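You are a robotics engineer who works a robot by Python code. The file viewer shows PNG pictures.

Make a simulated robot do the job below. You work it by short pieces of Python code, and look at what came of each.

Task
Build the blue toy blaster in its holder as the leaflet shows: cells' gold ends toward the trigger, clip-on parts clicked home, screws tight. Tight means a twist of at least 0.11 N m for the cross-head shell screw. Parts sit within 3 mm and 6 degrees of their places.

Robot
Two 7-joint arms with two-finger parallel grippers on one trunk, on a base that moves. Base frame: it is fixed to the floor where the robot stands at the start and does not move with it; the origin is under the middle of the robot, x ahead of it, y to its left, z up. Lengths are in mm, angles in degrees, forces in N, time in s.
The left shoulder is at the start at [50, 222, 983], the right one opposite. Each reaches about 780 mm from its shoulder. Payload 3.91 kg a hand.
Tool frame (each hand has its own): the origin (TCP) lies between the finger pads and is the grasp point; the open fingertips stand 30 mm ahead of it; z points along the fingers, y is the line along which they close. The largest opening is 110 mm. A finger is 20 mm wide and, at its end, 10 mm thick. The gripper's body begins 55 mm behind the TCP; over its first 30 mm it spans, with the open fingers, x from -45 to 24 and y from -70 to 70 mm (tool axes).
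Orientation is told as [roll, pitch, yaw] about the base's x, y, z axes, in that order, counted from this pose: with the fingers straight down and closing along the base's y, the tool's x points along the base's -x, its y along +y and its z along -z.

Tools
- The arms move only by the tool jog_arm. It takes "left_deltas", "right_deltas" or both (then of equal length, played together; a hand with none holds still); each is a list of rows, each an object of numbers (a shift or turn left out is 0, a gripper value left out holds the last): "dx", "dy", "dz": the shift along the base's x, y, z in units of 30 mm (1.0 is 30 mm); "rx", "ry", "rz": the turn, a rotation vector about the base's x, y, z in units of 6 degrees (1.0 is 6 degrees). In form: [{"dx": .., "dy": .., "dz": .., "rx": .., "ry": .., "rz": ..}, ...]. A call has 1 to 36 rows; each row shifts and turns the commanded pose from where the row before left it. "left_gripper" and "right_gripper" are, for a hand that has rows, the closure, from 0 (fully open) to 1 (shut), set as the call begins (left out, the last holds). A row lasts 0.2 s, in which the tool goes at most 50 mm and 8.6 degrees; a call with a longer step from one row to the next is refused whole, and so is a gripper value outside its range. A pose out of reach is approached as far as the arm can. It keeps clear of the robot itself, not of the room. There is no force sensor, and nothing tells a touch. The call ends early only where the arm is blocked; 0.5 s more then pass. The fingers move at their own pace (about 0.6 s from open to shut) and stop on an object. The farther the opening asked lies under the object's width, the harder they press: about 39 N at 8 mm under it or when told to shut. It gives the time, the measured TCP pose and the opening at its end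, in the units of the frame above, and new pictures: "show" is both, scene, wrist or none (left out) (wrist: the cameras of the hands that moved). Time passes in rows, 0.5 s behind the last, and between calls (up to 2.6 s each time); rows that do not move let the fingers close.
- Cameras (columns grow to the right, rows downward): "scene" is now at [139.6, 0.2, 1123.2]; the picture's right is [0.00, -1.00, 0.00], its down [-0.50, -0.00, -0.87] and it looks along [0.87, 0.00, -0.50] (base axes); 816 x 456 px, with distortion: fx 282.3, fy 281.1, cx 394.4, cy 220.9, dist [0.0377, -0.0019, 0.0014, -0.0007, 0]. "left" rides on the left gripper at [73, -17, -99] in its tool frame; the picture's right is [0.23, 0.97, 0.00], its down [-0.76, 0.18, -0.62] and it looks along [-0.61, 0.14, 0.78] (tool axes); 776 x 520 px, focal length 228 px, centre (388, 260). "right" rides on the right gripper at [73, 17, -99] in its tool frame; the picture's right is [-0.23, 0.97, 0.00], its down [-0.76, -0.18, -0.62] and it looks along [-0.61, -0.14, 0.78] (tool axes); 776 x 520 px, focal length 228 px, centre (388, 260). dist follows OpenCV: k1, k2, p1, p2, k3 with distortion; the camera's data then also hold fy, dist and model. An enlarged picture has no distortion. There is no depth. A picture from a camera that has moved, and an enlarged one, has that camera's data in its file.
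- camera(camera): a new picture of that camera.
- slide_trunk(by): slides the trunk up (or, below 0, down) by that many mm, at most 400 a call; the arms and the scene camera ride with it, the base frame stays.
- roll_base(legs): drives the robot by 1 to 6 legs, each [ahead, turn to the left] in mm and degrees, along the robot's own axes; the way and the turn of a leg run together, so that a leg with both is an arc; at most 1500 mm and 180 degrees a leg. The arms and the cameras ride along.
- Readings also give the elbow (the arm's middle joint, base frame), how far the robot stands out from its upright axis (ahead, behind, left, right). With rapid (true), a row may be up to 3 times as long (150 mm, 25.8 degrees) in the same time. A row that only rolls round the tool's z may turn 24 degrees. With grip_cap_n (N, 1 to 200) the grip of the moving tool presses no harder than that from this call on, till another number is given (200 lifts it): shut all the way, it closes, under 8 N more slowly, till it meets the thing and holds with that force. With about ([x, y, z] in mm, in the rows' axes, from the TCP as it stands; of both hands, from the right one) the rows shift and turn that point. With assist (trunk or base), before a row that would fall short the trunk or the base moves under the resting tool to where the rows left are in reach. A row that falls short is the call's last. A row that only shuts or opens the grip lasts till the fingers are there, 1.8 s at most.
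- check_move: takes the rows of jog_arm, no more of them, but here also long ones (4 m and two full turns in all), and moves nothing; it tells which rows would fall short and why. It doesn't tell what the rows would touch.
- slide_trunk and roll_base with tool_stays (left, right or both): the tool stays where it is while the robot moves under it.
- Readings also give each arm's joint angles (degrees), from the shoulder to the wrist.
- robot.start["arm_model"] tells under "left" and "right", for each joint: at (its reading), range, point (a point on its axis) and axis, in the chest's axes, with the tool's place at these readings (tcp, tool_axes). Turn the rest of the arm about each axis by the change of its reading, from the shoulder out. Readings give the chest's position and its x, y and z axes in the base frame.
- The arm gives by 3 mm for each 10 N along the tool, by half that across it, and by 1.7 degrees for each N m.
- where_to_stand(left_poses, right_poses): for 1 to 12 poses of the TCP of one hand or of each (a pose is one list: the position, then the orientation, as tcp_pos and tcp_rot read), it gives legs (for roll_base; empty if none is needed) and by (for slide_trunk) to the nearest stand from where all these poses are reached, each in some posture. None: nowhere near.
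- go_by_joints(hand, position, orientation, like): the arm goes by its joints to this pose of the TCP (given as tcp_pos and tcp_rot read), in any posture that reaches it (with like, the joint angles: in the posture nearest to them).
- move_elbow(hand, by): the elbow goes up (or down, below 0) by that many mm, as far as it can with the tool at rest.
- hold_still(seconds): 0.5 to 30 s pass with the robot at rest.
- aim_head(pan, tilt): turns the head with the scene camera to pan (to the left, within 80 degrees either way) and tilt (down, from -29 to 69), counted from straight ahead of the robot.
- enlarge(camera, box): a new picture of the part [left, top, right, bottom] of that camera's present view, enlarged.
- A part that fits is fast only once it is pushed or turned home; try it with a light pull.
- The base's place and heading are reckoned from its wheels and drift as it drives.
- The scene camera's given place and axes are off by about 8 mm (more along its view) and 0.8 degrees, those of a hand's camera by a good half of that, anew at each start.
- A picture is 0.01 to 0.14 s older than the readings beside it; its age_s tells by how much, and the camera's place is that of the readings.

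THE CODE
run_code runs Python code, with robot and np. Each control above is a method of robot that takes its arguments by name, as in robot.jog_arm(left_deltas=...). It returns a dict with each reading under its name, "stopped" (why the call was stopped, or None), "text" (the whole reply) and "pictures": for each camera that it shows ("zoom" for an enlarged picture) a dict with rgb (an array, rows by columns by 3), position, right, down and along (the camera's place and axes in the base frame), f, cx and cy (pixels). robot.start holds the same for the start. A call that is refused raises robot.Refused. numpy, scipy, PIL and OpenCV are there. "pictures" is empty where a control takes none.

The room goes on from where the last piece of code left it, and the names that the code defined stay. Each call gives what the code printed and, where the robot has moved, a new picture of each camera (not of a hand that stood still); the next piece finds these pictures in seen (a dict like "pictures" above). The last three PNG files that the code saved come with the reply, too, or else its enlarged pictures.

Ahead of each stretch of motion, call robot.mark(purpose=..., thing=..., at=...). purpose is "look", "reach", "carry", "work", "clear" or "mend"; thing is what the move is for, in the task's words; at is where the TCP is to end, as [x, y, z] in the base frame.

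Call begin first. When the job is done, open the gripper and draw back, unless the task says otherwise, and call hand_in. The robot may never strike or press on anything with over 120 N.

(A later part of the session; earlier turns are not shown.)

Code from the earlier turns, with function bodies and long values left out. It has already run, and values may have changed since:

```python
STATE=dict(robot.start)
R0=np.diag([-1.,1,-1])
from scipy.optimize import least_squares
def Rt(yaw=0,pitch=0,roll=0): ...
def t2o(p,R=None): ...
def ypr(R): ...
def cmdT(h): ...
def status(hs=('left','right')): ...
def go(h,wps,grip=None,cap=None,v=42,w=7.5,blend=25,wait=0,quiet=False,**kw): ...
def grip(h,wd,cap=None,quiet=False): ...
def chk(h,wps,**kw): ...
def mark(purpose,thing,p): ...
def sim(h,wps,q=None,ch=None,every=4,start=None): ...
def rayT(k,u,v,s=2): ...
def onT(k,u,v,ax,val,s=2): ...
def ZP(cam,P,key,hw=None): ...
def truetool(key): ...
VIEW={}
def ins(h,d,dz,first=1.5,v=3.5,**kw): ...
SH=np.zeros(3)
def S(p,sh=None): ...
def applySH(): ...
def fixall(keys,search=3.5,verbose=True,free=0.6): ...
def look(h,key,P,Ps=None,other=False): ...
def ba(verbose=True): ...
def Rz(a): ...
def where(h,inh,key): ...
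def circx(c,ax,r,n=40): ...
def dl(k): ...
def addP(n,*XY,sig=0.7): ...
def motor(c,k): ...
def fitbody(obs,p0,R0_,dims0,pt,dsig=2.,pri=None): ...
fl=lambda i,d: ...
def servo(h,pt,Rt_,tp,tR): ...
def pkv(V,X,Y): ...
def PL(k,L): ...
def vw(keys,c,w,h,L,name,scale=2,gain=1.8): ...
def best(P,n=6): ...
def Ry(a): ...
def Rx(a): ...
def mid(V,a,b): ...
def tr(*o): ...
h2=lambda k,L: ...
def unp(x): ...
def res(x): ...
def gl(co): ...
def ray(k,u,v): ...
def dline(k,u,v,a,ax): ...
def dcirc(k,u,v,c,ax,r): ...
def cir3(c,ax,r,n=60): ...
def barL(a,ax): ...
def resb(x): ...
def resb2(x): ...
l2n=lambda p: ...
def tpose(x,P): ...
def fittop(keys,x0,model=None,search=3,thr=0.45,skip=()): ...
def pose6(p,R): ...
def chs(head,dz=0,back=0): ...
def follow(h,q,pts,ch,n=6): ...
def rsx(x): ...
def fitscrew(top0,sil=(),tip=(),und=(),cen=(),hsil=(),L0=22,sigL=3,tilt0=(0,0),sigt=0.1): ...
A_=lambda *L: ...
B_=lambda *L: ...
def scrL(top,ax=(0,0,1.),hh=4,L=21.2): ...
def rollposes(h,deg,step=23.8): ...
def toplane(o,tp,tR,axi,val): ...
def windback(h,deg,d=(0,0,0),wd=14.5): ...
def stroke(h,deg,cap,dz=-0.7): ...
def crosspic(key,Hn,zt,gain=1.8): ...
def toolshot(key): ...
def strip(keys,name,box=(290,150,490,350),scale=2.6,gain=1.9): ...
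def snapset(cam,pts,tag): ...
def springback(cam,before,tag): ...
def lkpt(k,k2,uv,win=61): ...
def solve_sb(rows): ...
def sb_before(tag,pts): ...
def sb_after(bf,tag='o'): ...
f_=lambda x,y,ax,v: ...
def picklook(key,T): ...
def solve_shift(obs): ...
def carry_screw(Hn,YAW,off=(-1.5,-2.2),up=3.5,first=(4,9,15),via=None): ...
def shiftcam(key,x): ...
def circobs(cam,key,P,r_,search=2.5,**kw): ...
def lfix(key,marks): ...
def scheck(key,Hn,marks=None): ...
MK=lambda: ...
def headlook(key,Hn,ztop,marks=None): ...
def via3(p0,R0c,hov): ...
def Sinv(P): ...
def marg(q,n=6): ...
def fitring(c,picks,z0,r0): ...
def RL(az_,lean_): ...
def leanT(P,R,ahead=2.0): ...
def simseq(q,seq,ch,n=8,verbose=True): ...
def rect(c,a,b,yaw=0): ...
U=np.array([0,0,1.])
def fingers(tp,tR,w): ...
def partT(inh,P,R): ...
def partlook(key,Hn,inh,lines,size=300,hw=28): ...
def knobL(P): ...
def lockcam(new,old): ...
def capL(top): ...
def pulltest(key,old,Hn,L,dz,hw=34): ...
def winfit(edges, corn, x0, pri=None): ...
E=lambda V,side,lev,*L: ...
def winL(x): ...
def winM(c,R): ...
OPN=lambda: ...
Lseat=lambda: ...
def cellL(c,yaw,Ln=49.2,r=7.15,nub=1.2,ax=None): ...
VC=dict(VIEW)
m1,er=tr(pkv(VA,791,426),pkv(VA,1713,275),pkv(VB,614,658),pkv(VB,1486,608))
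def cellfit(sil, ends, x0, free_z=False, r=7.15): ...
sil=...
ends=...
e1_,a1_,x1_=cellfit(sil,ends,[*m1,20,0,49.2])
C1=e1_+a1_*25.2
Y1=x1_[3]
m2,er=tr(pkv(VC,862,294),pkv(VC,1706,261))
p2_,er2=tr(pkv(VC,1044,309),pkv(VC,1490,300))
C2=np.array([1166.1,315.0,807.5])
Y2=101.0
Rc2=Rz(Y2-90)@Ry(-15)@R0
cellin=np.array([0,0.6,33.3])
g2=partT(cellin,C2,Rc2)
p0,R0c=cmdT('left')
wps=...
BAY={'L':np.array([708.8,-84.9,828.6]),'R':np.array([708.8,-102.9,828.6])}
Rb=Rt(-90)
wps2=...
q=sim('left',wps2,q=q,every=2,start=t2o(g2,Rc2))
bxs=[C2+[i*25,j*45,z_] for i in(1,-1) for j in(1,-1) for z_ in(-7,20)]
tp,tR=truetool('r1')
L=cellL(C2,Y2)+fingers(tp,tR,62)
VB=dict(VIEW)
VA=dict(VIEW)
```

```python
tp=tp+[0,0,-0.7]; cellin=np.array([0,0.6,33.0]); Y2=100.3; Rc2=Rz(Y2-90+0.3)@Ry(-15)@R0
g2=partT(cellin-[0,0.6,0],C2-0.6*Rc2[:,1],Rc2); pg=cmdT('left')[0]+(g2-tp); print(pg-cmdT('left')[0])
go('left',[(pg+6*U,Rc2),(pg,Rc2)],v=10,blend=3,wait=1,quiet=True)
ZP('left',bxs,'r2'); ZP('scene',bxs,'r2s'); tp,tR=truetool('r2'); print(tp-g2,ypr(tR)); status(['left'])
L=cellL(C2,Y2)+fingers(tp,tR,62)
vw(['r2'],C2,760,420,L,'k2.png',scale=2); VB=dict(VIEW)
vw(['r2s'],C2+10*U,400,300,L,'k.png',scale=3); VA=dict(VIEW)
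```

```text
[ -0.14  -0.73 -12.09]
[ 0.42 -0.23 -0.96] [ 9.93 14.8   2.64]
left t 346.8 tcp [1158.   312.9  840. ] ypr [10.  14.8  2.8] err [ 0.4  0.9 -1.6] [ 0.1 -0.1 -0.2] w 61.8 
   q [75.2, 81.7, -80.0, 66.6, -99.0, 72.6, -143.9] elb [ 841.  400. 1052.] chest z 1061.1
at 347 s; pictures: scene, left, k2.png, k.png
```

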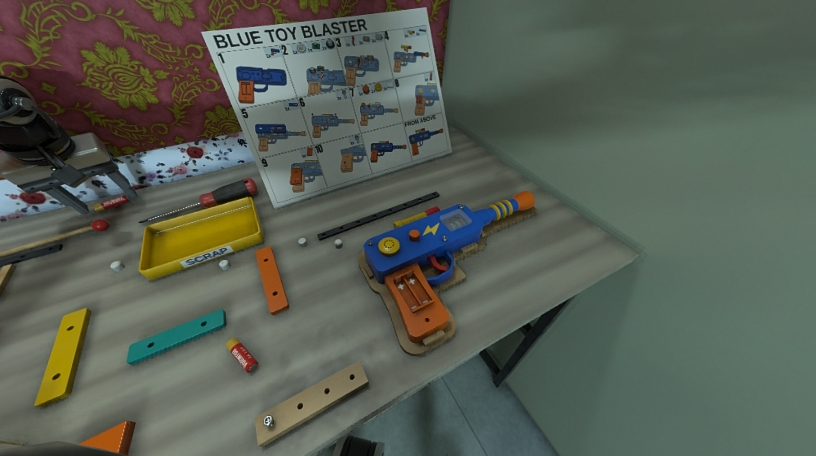

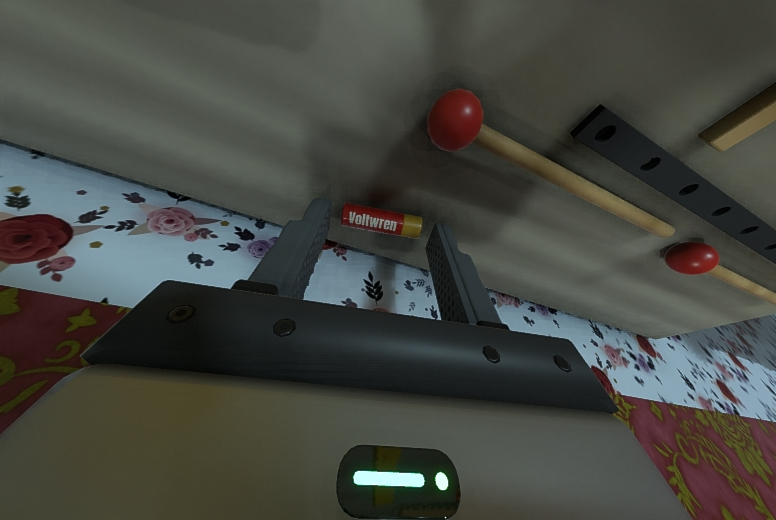

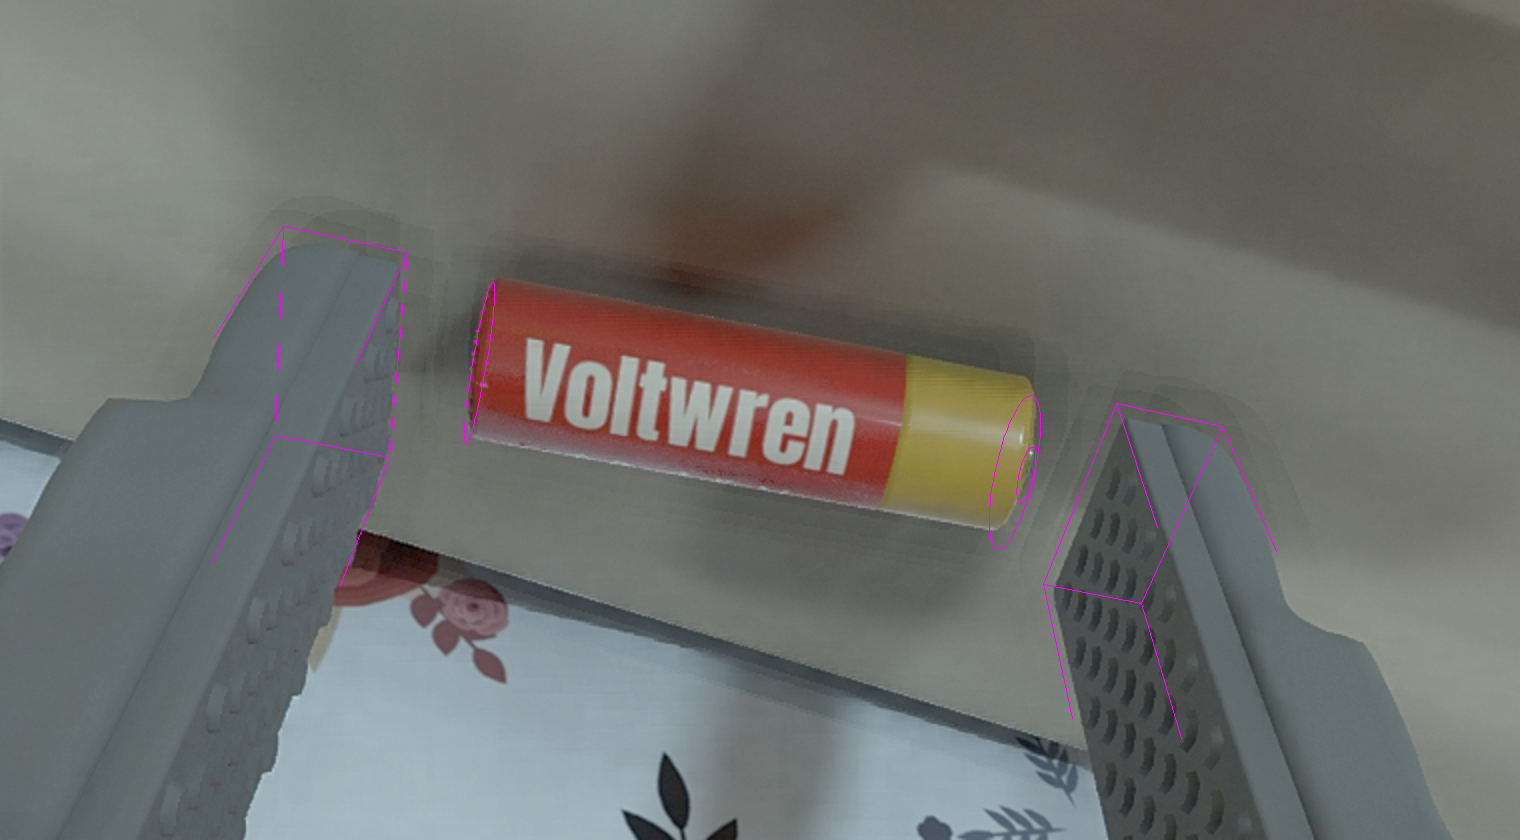

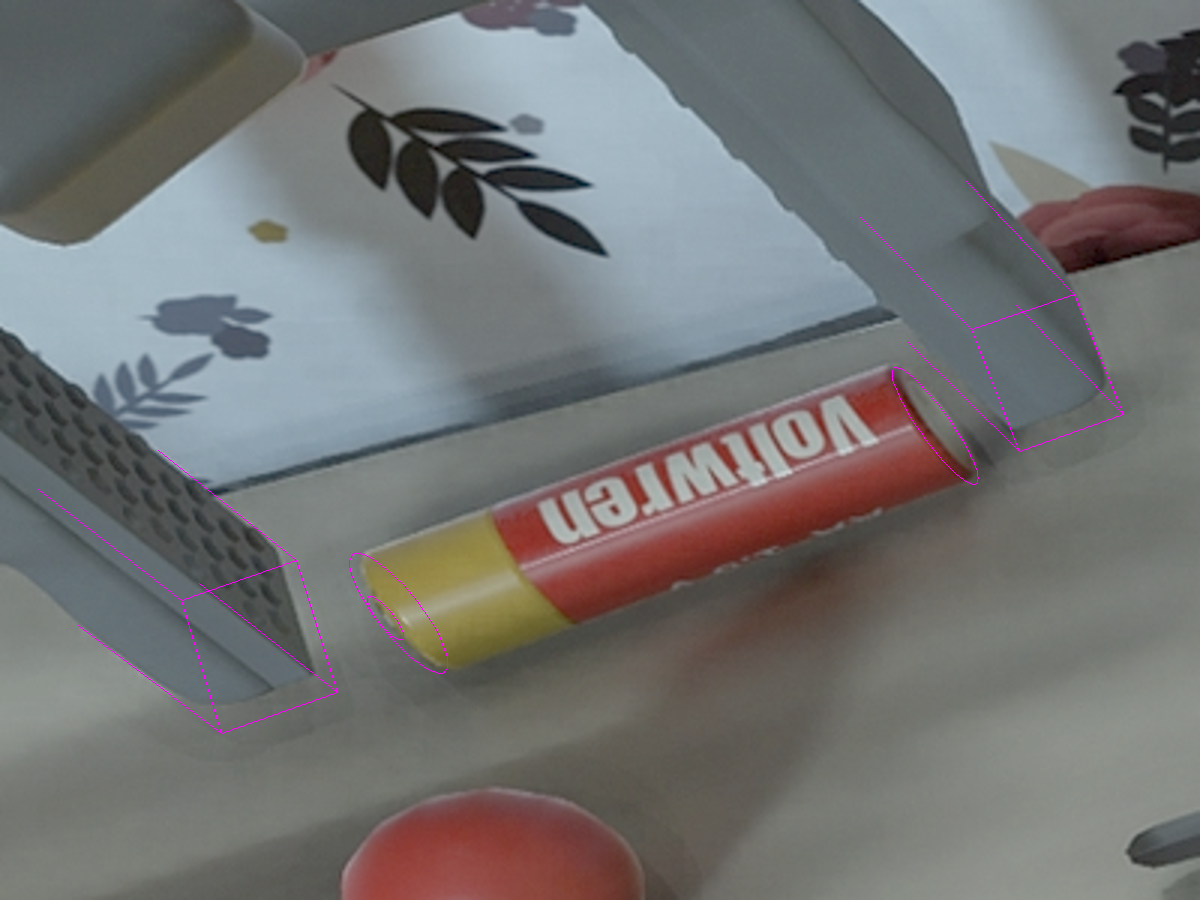

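```python
p0,R0c=cmdT('left'); Rc2=Rz(1.5)@R0c
go('left',[(p0+[0,0,-0.7],Rc2)],grip=0,cap=18,wait=5)
ZP('left',bxs,'r3'); ZP('scene',bxs,'r3s'); tp,tR=truetool('r3'); print(tp-g2,ypr(tR))
L=cellL(tp+tR@cellin,0,ax=tR[:,1])+fingers(tp,tR,STATE['left_width'])
vw(['r3'],C2,760,420,L,'k2.png',scale=2); VB=dict(VIEW)
vw(['r3s'],C2+10*U,400,300,[],'k.png',scale=3); VA=dict(VIEW)
```

```text
left t 348.2 tcp [1158.1  311.   837.7] ypr [11.4 14.7  3. ] err [ 0.5 -1.  -3.2] [-0.   0.  -0.3] w 48.1 
   q [75.2, 81.4, -79.9, 66.4, -99.4, 72.9, -142.1] elb [ 840.  398. 1047.] chest z 1061.1
[ 1.41 -0.14 -0.28] [11.5  14.72  3.04]
at 348 s; pictures: scene, left, k2.png, k.png
```

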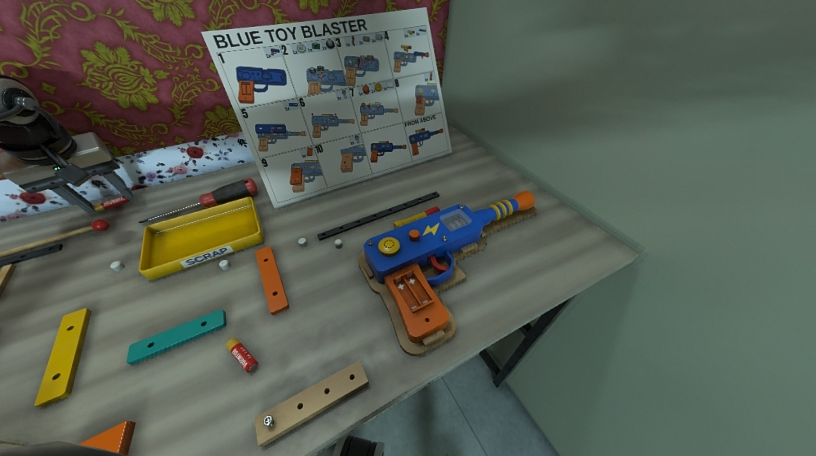

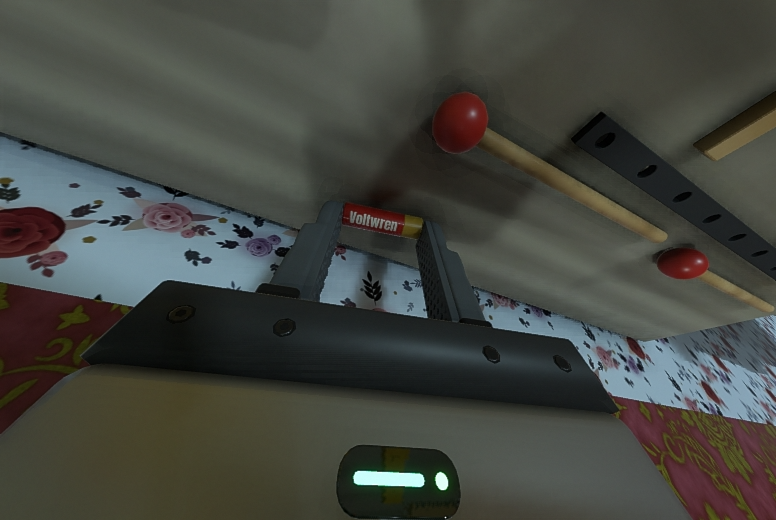

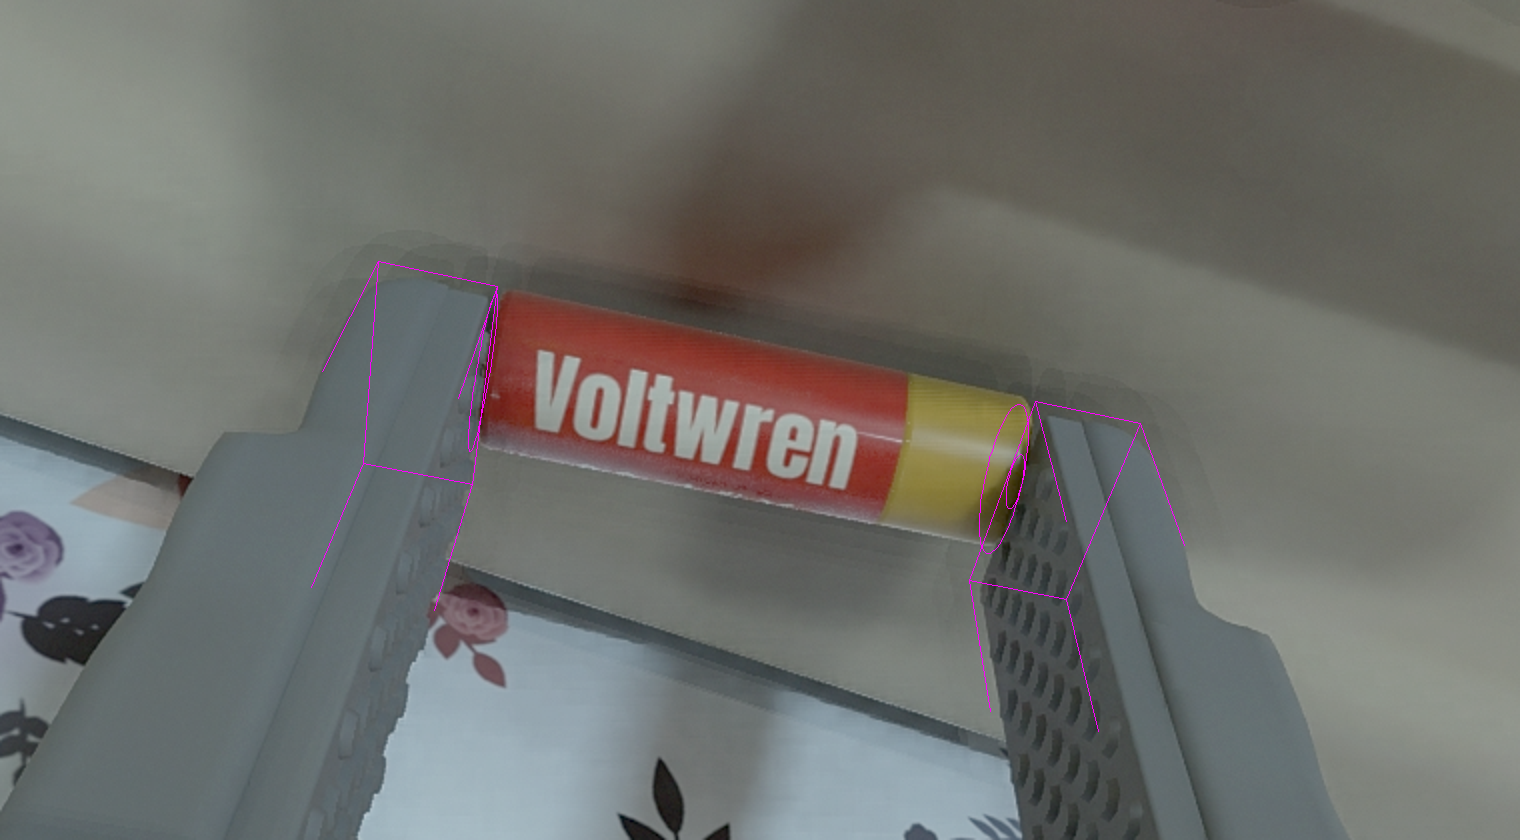

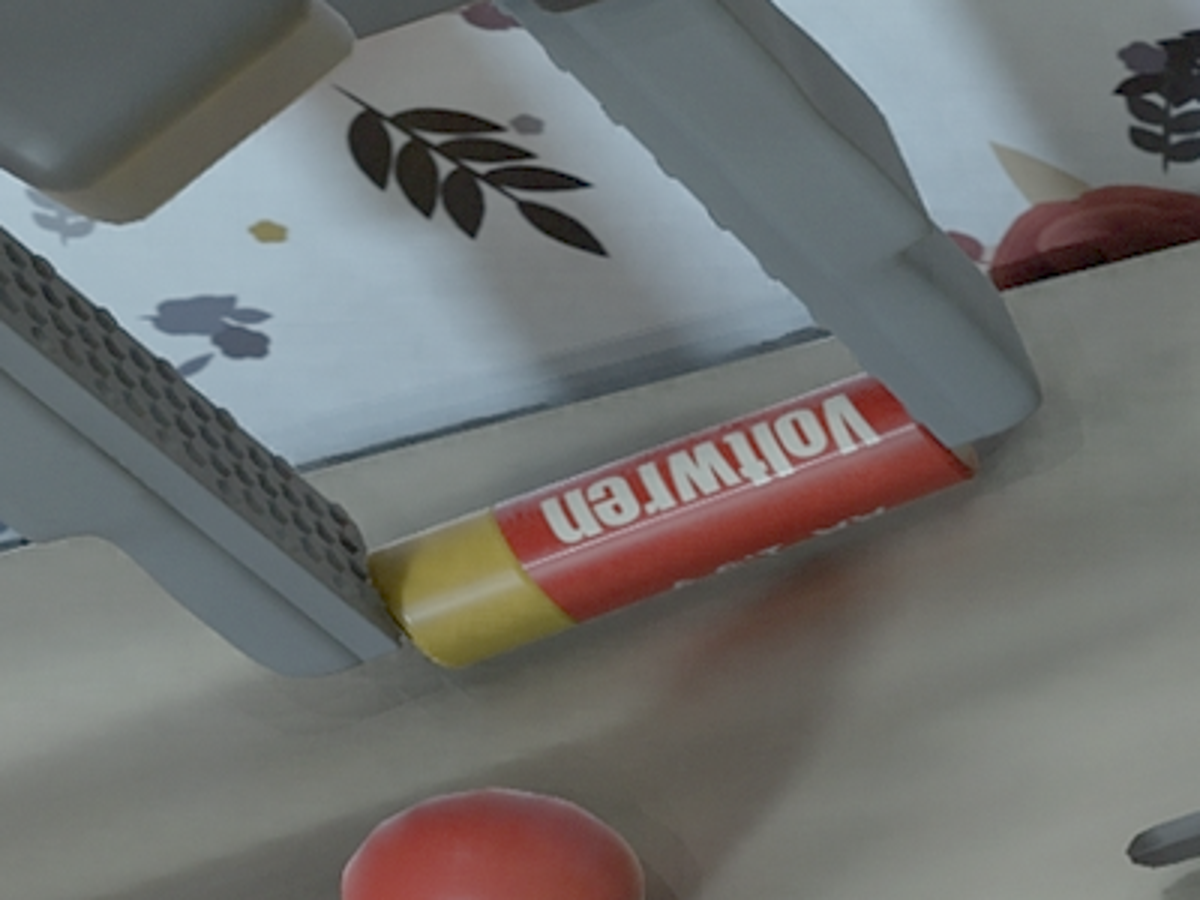

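```python
p0,R0c=cmdT('left'); Rb=Rt(-90+SH[2])
hov=partT(cellin,S(BAY['R'])+[0,0,16],Rb)-[1.0,0.8,0]
wps=[(p0+[-3,0,20],R0c),(p0+[-30,-15,58],Rz(4)@Ry(-14)@R0),(np.array([950,170,908.]),Rz(-40)@Ry(-6)@R0),(hov+[12,35,30],Rb),(hov,Rb)]
mark('carry','AA cell',hov-13.5*U)
go('left',wps,wait=1,blend=18)
def bayL(n):
    c=S(BAY[n]); return [rect([c[0],c[1],828.3],51,15.4,SH[2])]+[np.array([S([u_,BAY[n][1]+s_*5,z_]) for s_,z_ in((1,824),(1,833.5),(-1,833.5),(-1,824))]) for u_ in(683.3,734.3)]
def celllook(key,n):
    H=S(BAY[n]); tp,tR=look('left',key,[H+[i*40,j*18,z_] for i in(1,-1) for j in(1,-1) for z_ in(-5,25)],other=True)
    c=tp+tR@cellin; print('cell - bay',(c-S(BAY[n])).round(2),'yaw',np.degrees(np.arctan2(tR[1,1],tR[0,1]))-SH[2],'true-cmd',(tp-cmdT('left')[0]).round(2)); return tp,tR,c
tp,tR,c=celllook('r4','R')
L=cellL(c,0,ax=tR[:,1])+bayL('R')
vw(['r4'],c-5*U,760,420,L,'k2.png',scale=2); VB=dict(VIEW)
vw(['r4s','r4o'],c-5*U,420,420,L,'k.png',scale=2.2); VA=dict(VIEW)
```

```text
left t 352.3 tcp [ 709.6 -104.5  877. ] ypr [-90.4  -0.   -0.2] err [ 1.9 -0.5 -0.6] [-0.2  0.  -0.3] w 48.1 
   q [86.2, 24.4, -84.6, 118.1, -91.4, 95.1, -137.5] elb [ 889.  120. 1043.] chest z 1058.9
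shell [ 0.49 -0.38 -0.04]
  r4w {'griphole': 0.07, 'strip2': 0.07, 'strip3': 0.11, 'plusL': 0.06}
  r4sw {'strip8': 0.09, 'ohole': 0.11, 'ohole2': 0.07, 'plusL': 0.02}
  r4ow {'strip1': 0.05, 'strip2': 0.16, 'strip3': 0.09}
true tool [ 709.78 -103.18  876.98] [-90.38   0.12  -0.06]
cell - bay [ 1.12  0.01 15.38] yaw -0.3302575681232865 true-cmd [ 2.08  0.82 -0.62]
at 352 s; pictures: scene, left, k2.png, k.png
```

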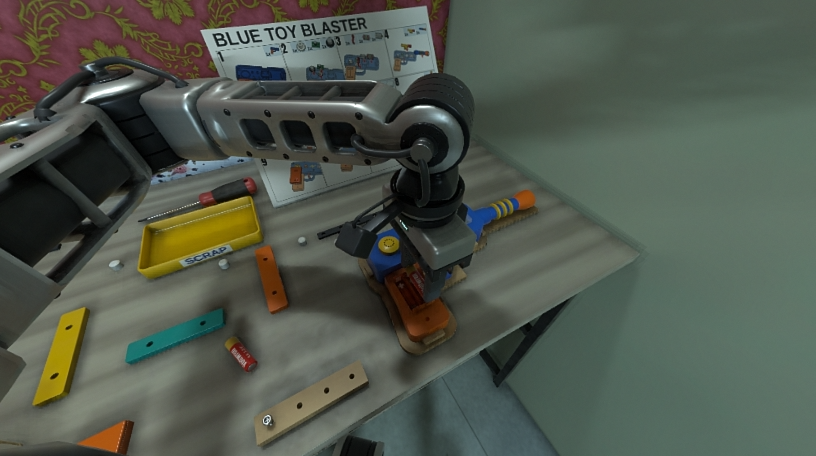

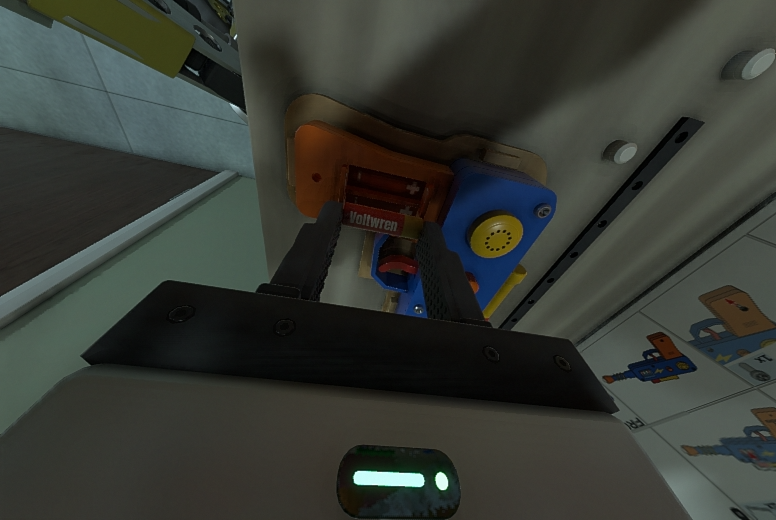

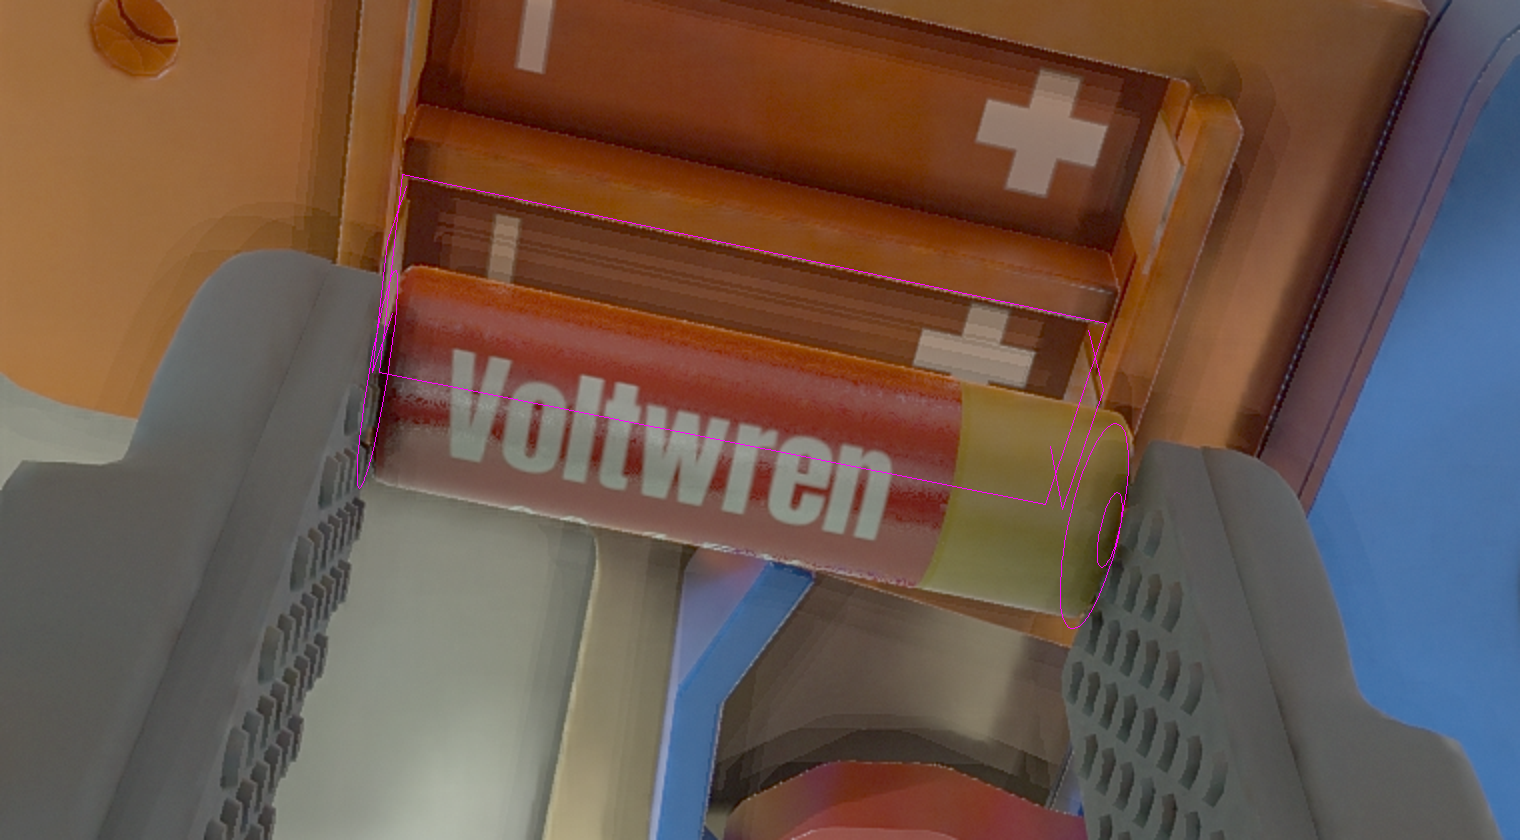

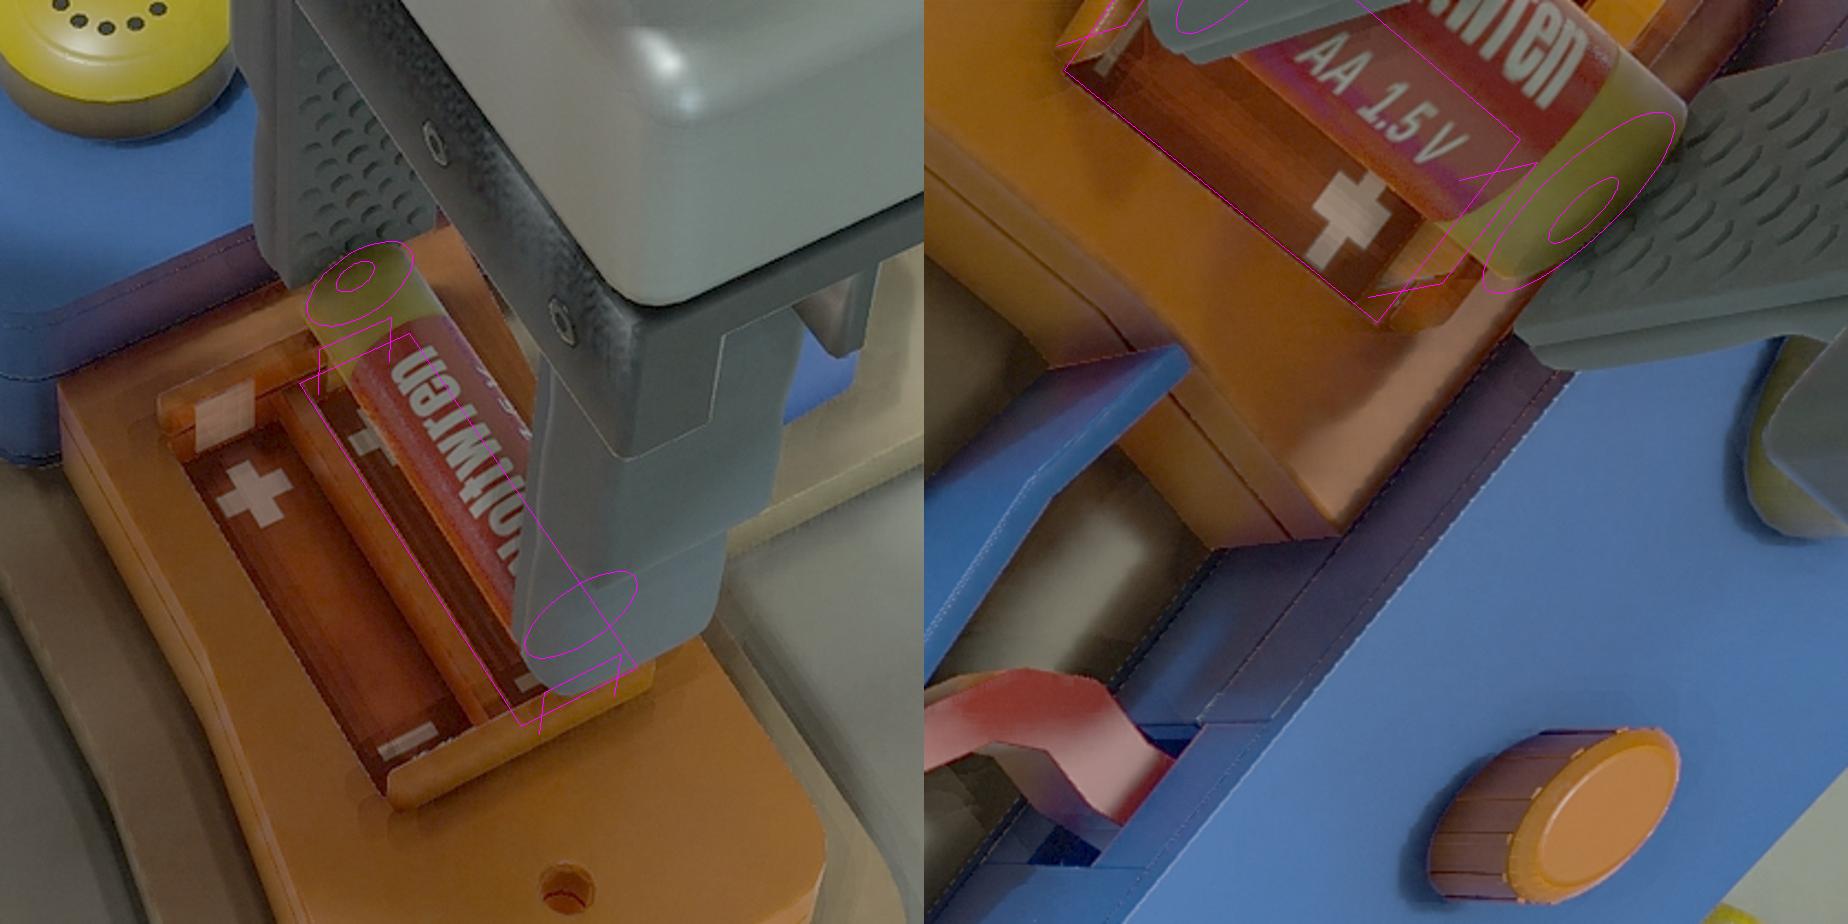

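```python
sil=[pkv(VB,*p) for p in((430,267),(1100,408),(400,487),(1050,611))]+[pkv(VA,*p) for p in((1260,76),(1495,274),(1582,12),(1675,88),(330,355),(505,632),(425,272),(525,412))]
ends=[(pkv(VB,384,385),'m'),(pkv(VB,1125,480),'p'),(pkv(VA,345,250),'p'),(pkv(VA,1640,215),'p')]
e_,a_,x_=cellfit(sil,ends,[*(c-25.2*tR[:,1]),0,0,48.8],free_z=True)
cb_=e_+a_*x_[5]/2; print('body centre - bay',cb_-S(BAY['R']),'in hand',tR.T@(cb_-tp))
L=cellL(e_+a_*(x_[5]+1.2)/2,0,ax=a_,Ln=x_[5],r=x_[6])+bayL('R')
vw(['r4'],c-5*U,760,420,L,'k2.png',scale=2)
vw(['r4s','r4o'],c-5*U,420,420,L,'k.png',scale=2.2)
```

```text
[ 685.15 -102.26  844.38   -0.34    0.53   49.69    7.26] [ 0.4  1.9 -1.9 -4.9 -1.1 -0.4 -1.2  0.5 -1.5  0.8  2.2  4.9  0.2  4.2  0.3  4.7  0.1  0.1  0.9  0.7]
body centre - bay [ 0.67  0.83 16.01] in hand [ 0.81  0.14 32.37]
at 352 s; pictures: k2.png, k.png
```

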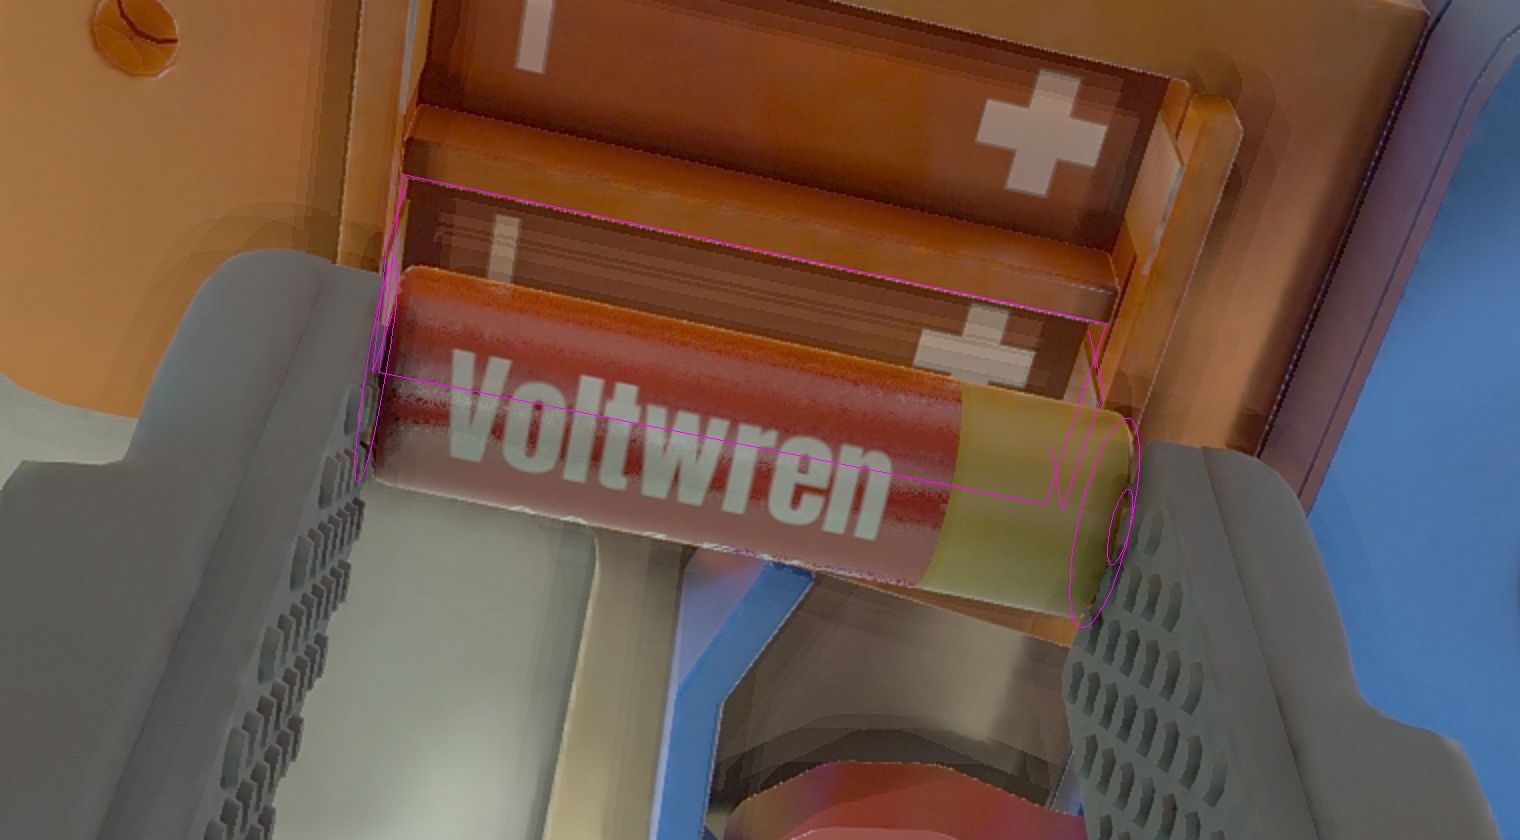

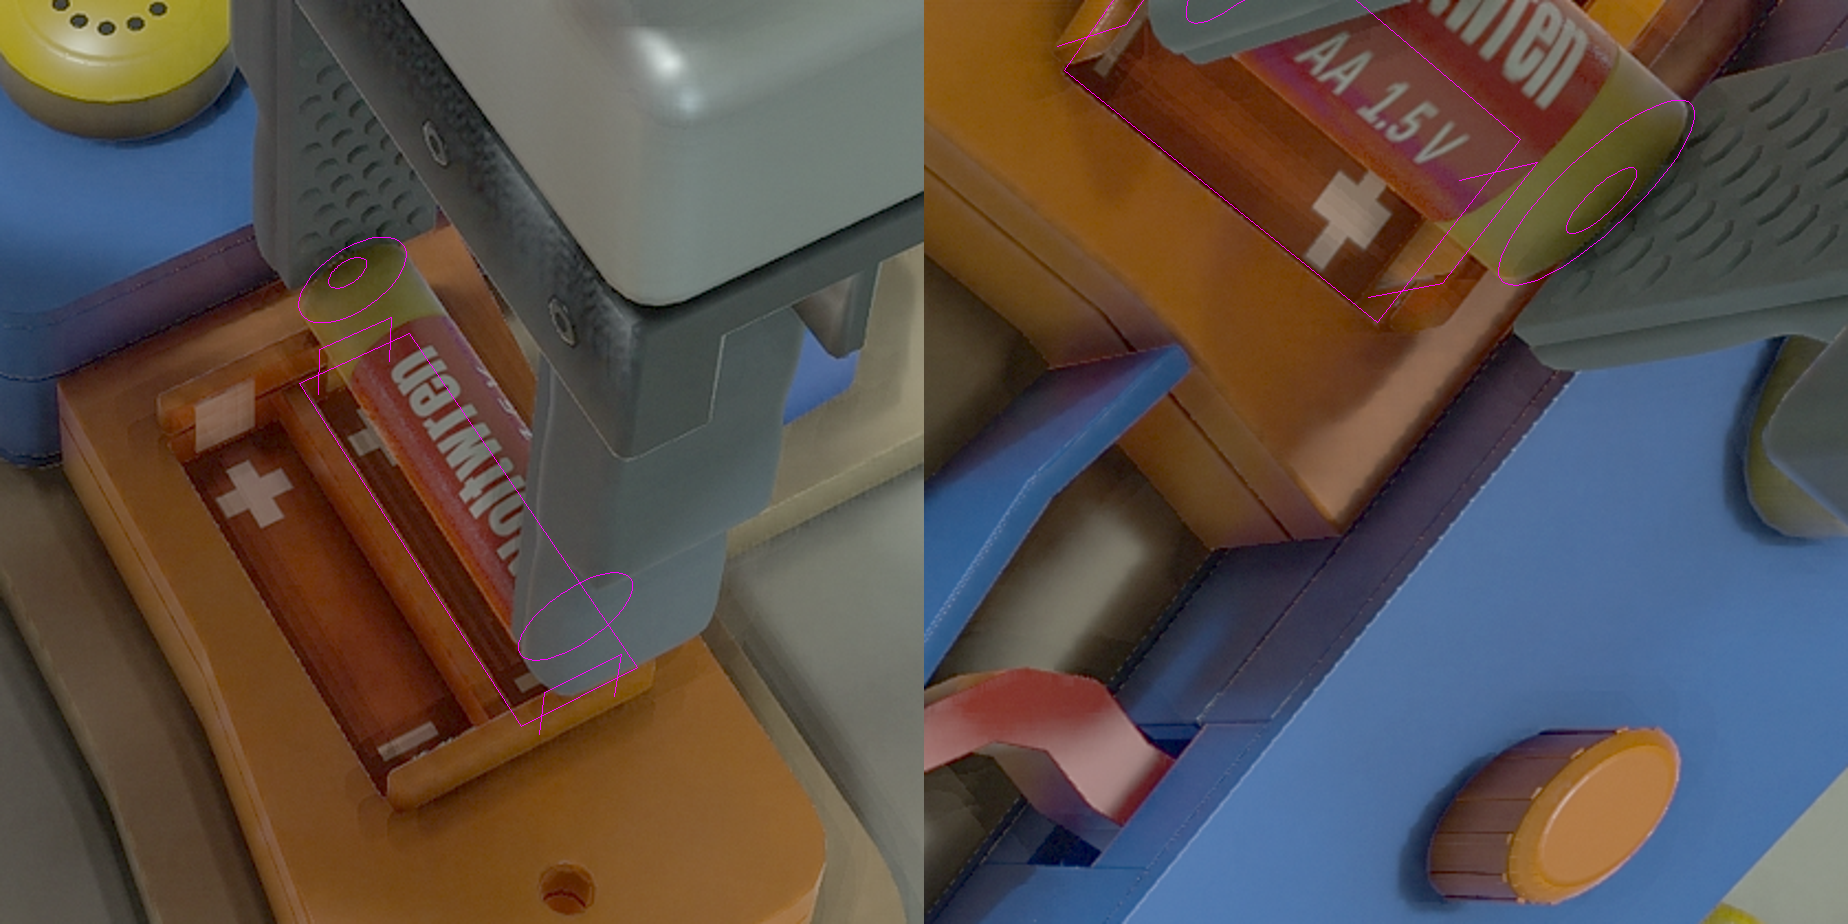

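```python
cellin=np.array([0.6,0.7,32.5])
ins('left',(-0.95,-0.55),-12.6,first=1.5)
tp,tR,c=celllook('r5','R')
L=cellL(c,0,ax=tR[:,1])+bayL('R')
vw(['r5'],c,760,420,L,'k2.png',scale=2); VB=dict(VIEW)
vw(['r5s','r5o'],c,420,420,L,'k.png',scale=2.2); VA=dict(VIEW)
```

```text
left t 353.6 tcp [ 708.2 -104.3  866. ] ypr [-90.2   0.2  -0.2] err [1.4 0.2 1. ] [-0.2 -0.2 -0.1] w 48.1 
   q [85.0, 24.4, -85.7, 118.3, -93.2, 94.0, -137.3] elb [ 888.  121. 1033.] chest z 1058.9
shell [ 0.53 -0.43 -0.03]
  r5w {'griphole': 0.0, 'strip2': 0.06, 'strip3': 0.07, 'plusL': 0.03}
  r5sw {'strip7': 0.1, 'strip8': 0.17, 'ohole': 0.1, 'ohole2': 0.04, 'plusL': 0.05}
  r5ow {'strip1': 0.04, 'strip2': 0.09, 'strip3': 0.03}
true tool [ 708.35 -103.41  865.99] [-90.35   0.16  -0.17]
cell - bay [-0.21  0.39  4.89] yaw -0.32215944081942977 true-cmd [1.6  1.14 0.99]
at 354 s; pictures: scene, left, k2.png, k.png
```

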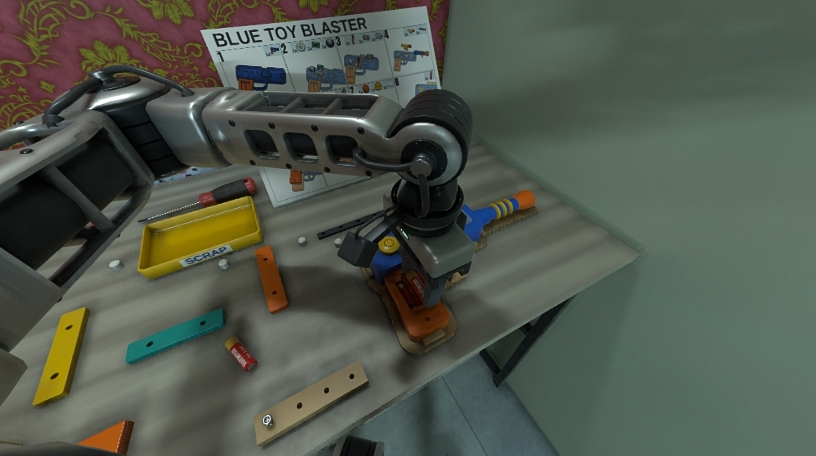

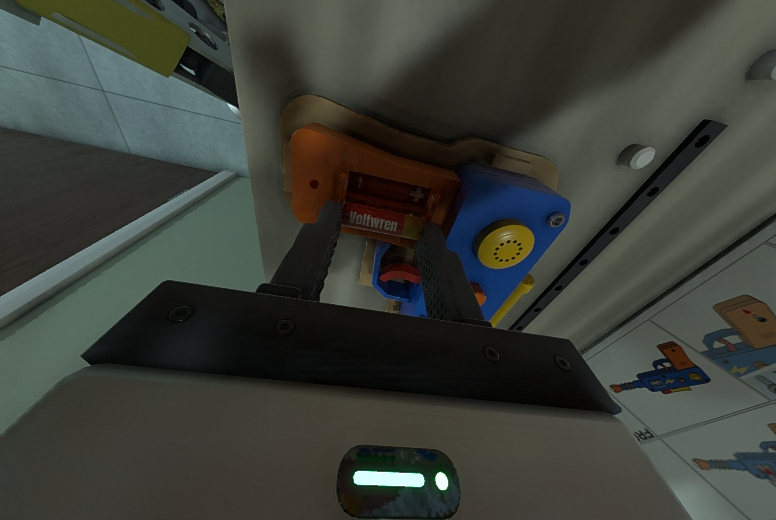

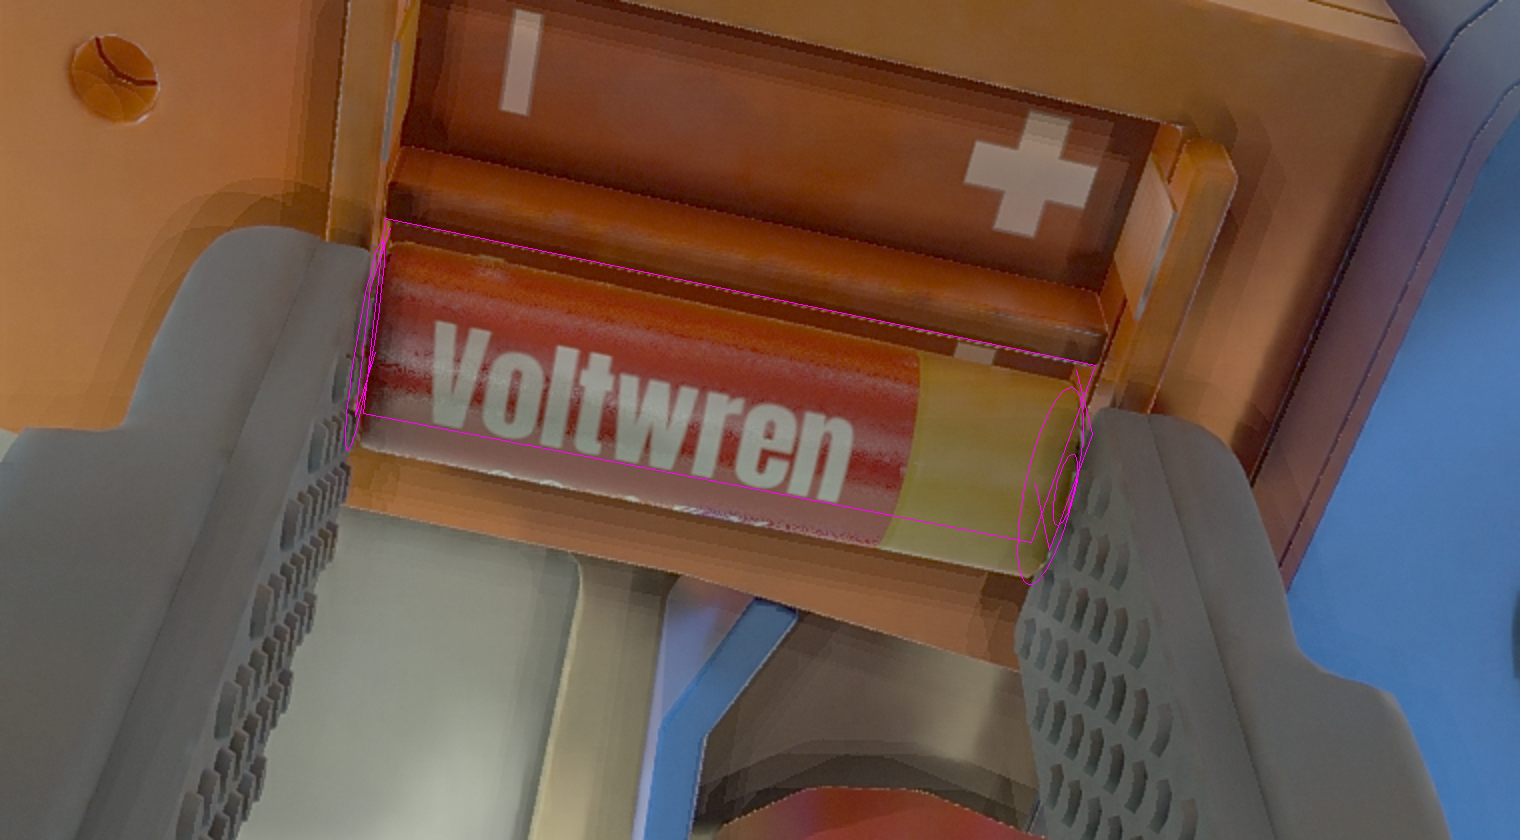

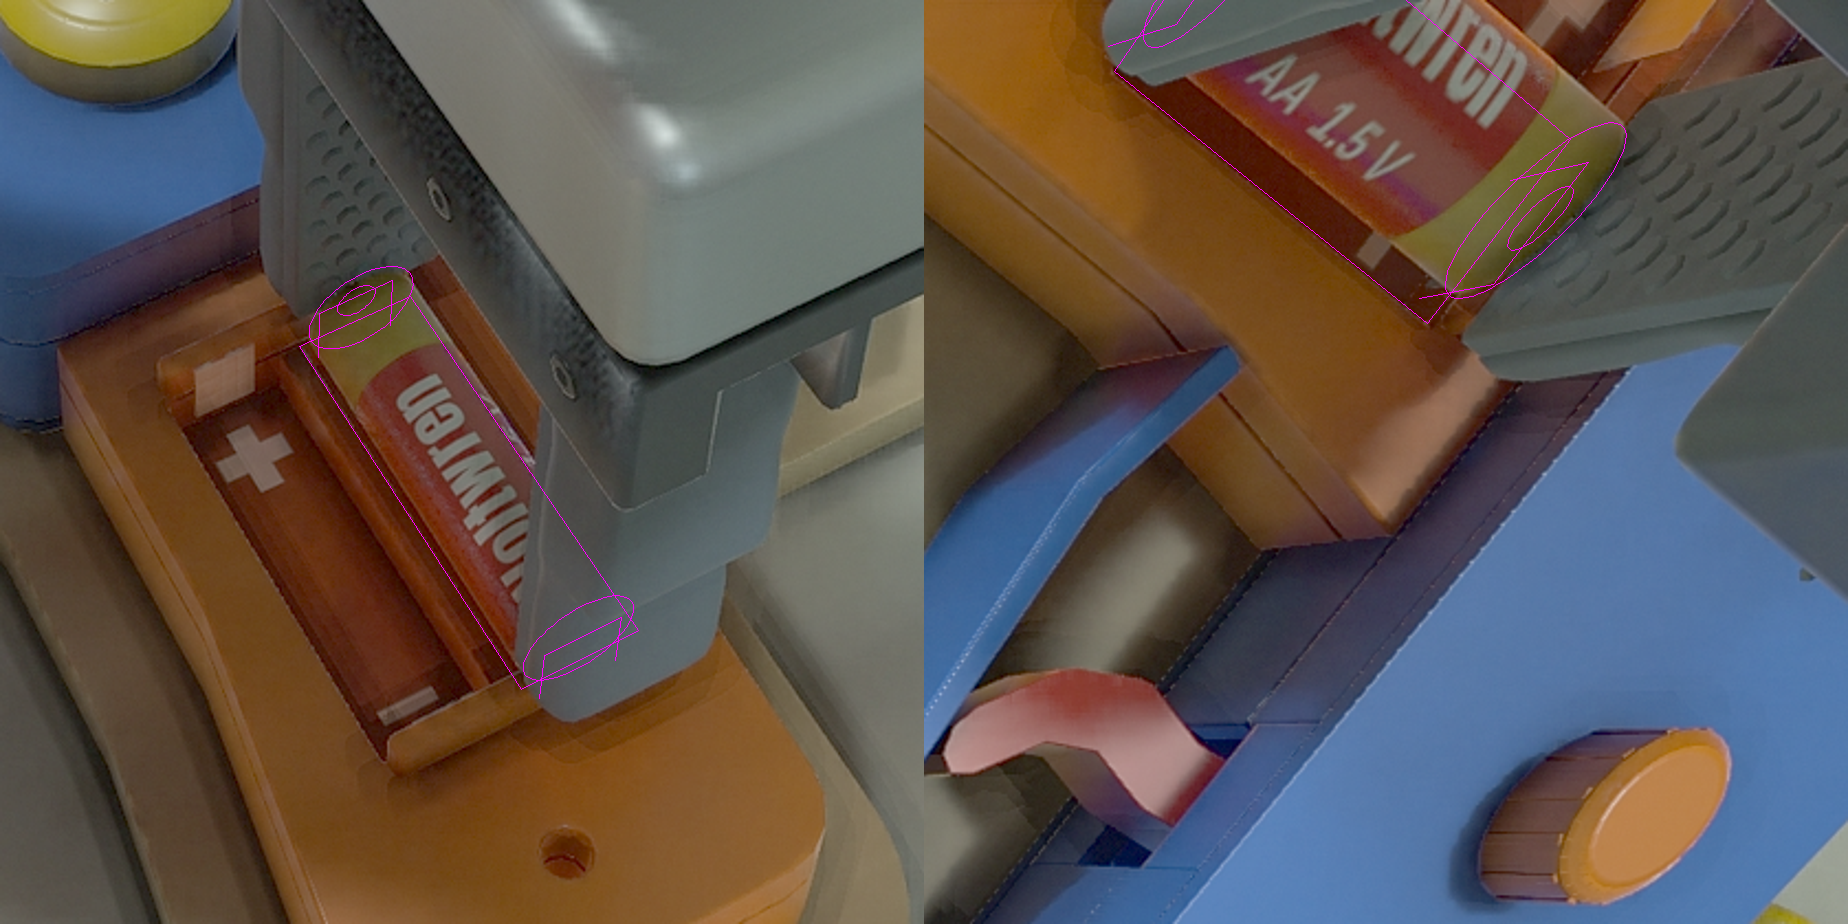

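```python
p0,R0c=cmdT('left'); mark('clear','AA cell',p0+[0,0,2])
go('left',[(p0+[0,0,1.8],R0c)],quiet=True)
grip('left',53.5,cap=18)
tp,tR,c=celllook('r6','R')
L=cellL(S(BAY['R']),SH[2])
vw(['r6'],c,760,420,L,'k2.png',scale=2); VB=dict(VIEW)
vw(['r6s','r6o'],c,420,420,L,'k.png',scale=2.2); VA=dict(VIEW)
```

```text
left t 355.5 tcp [ 707.7 -103.4  866.6] ypr [-90.4   0.2  -0. ] err [ 0.9  1.1 -0.2] [-0.  -0.2 -0.3] w 53.2 
   q [85.2, 24.4, -85.5, 118.4, -92.8, 94.3, -137.3] elb [ 891.  121. 1038.] chest z 1058.9
shell [ 0.6   0.28 -0.36]
  r6w {'griphole': 0.02, 'strip2': 0.1, 'strip3': 0.14, 'plusL': 0.03}
  r6sw {'strip7': 0.07, 'strip8': 0.18, 'ohole': 0.2, 'ohole2': 0.14, 'plusL': 0.08}
  r6ow {'strip1': 0.04, 'strip2': 0.03, 'strip3': 0.02}
true tool [ 708.68 -103.04  867.54] [-90.36   0.13   0.  ]
cell - bay [-0.24 -0.2   6.44] yaw 0.0013466238557946486 true-cmd [1.92 1.51 0.74]
at 356 s; pictures: scene, left, k2.png, k.png
```

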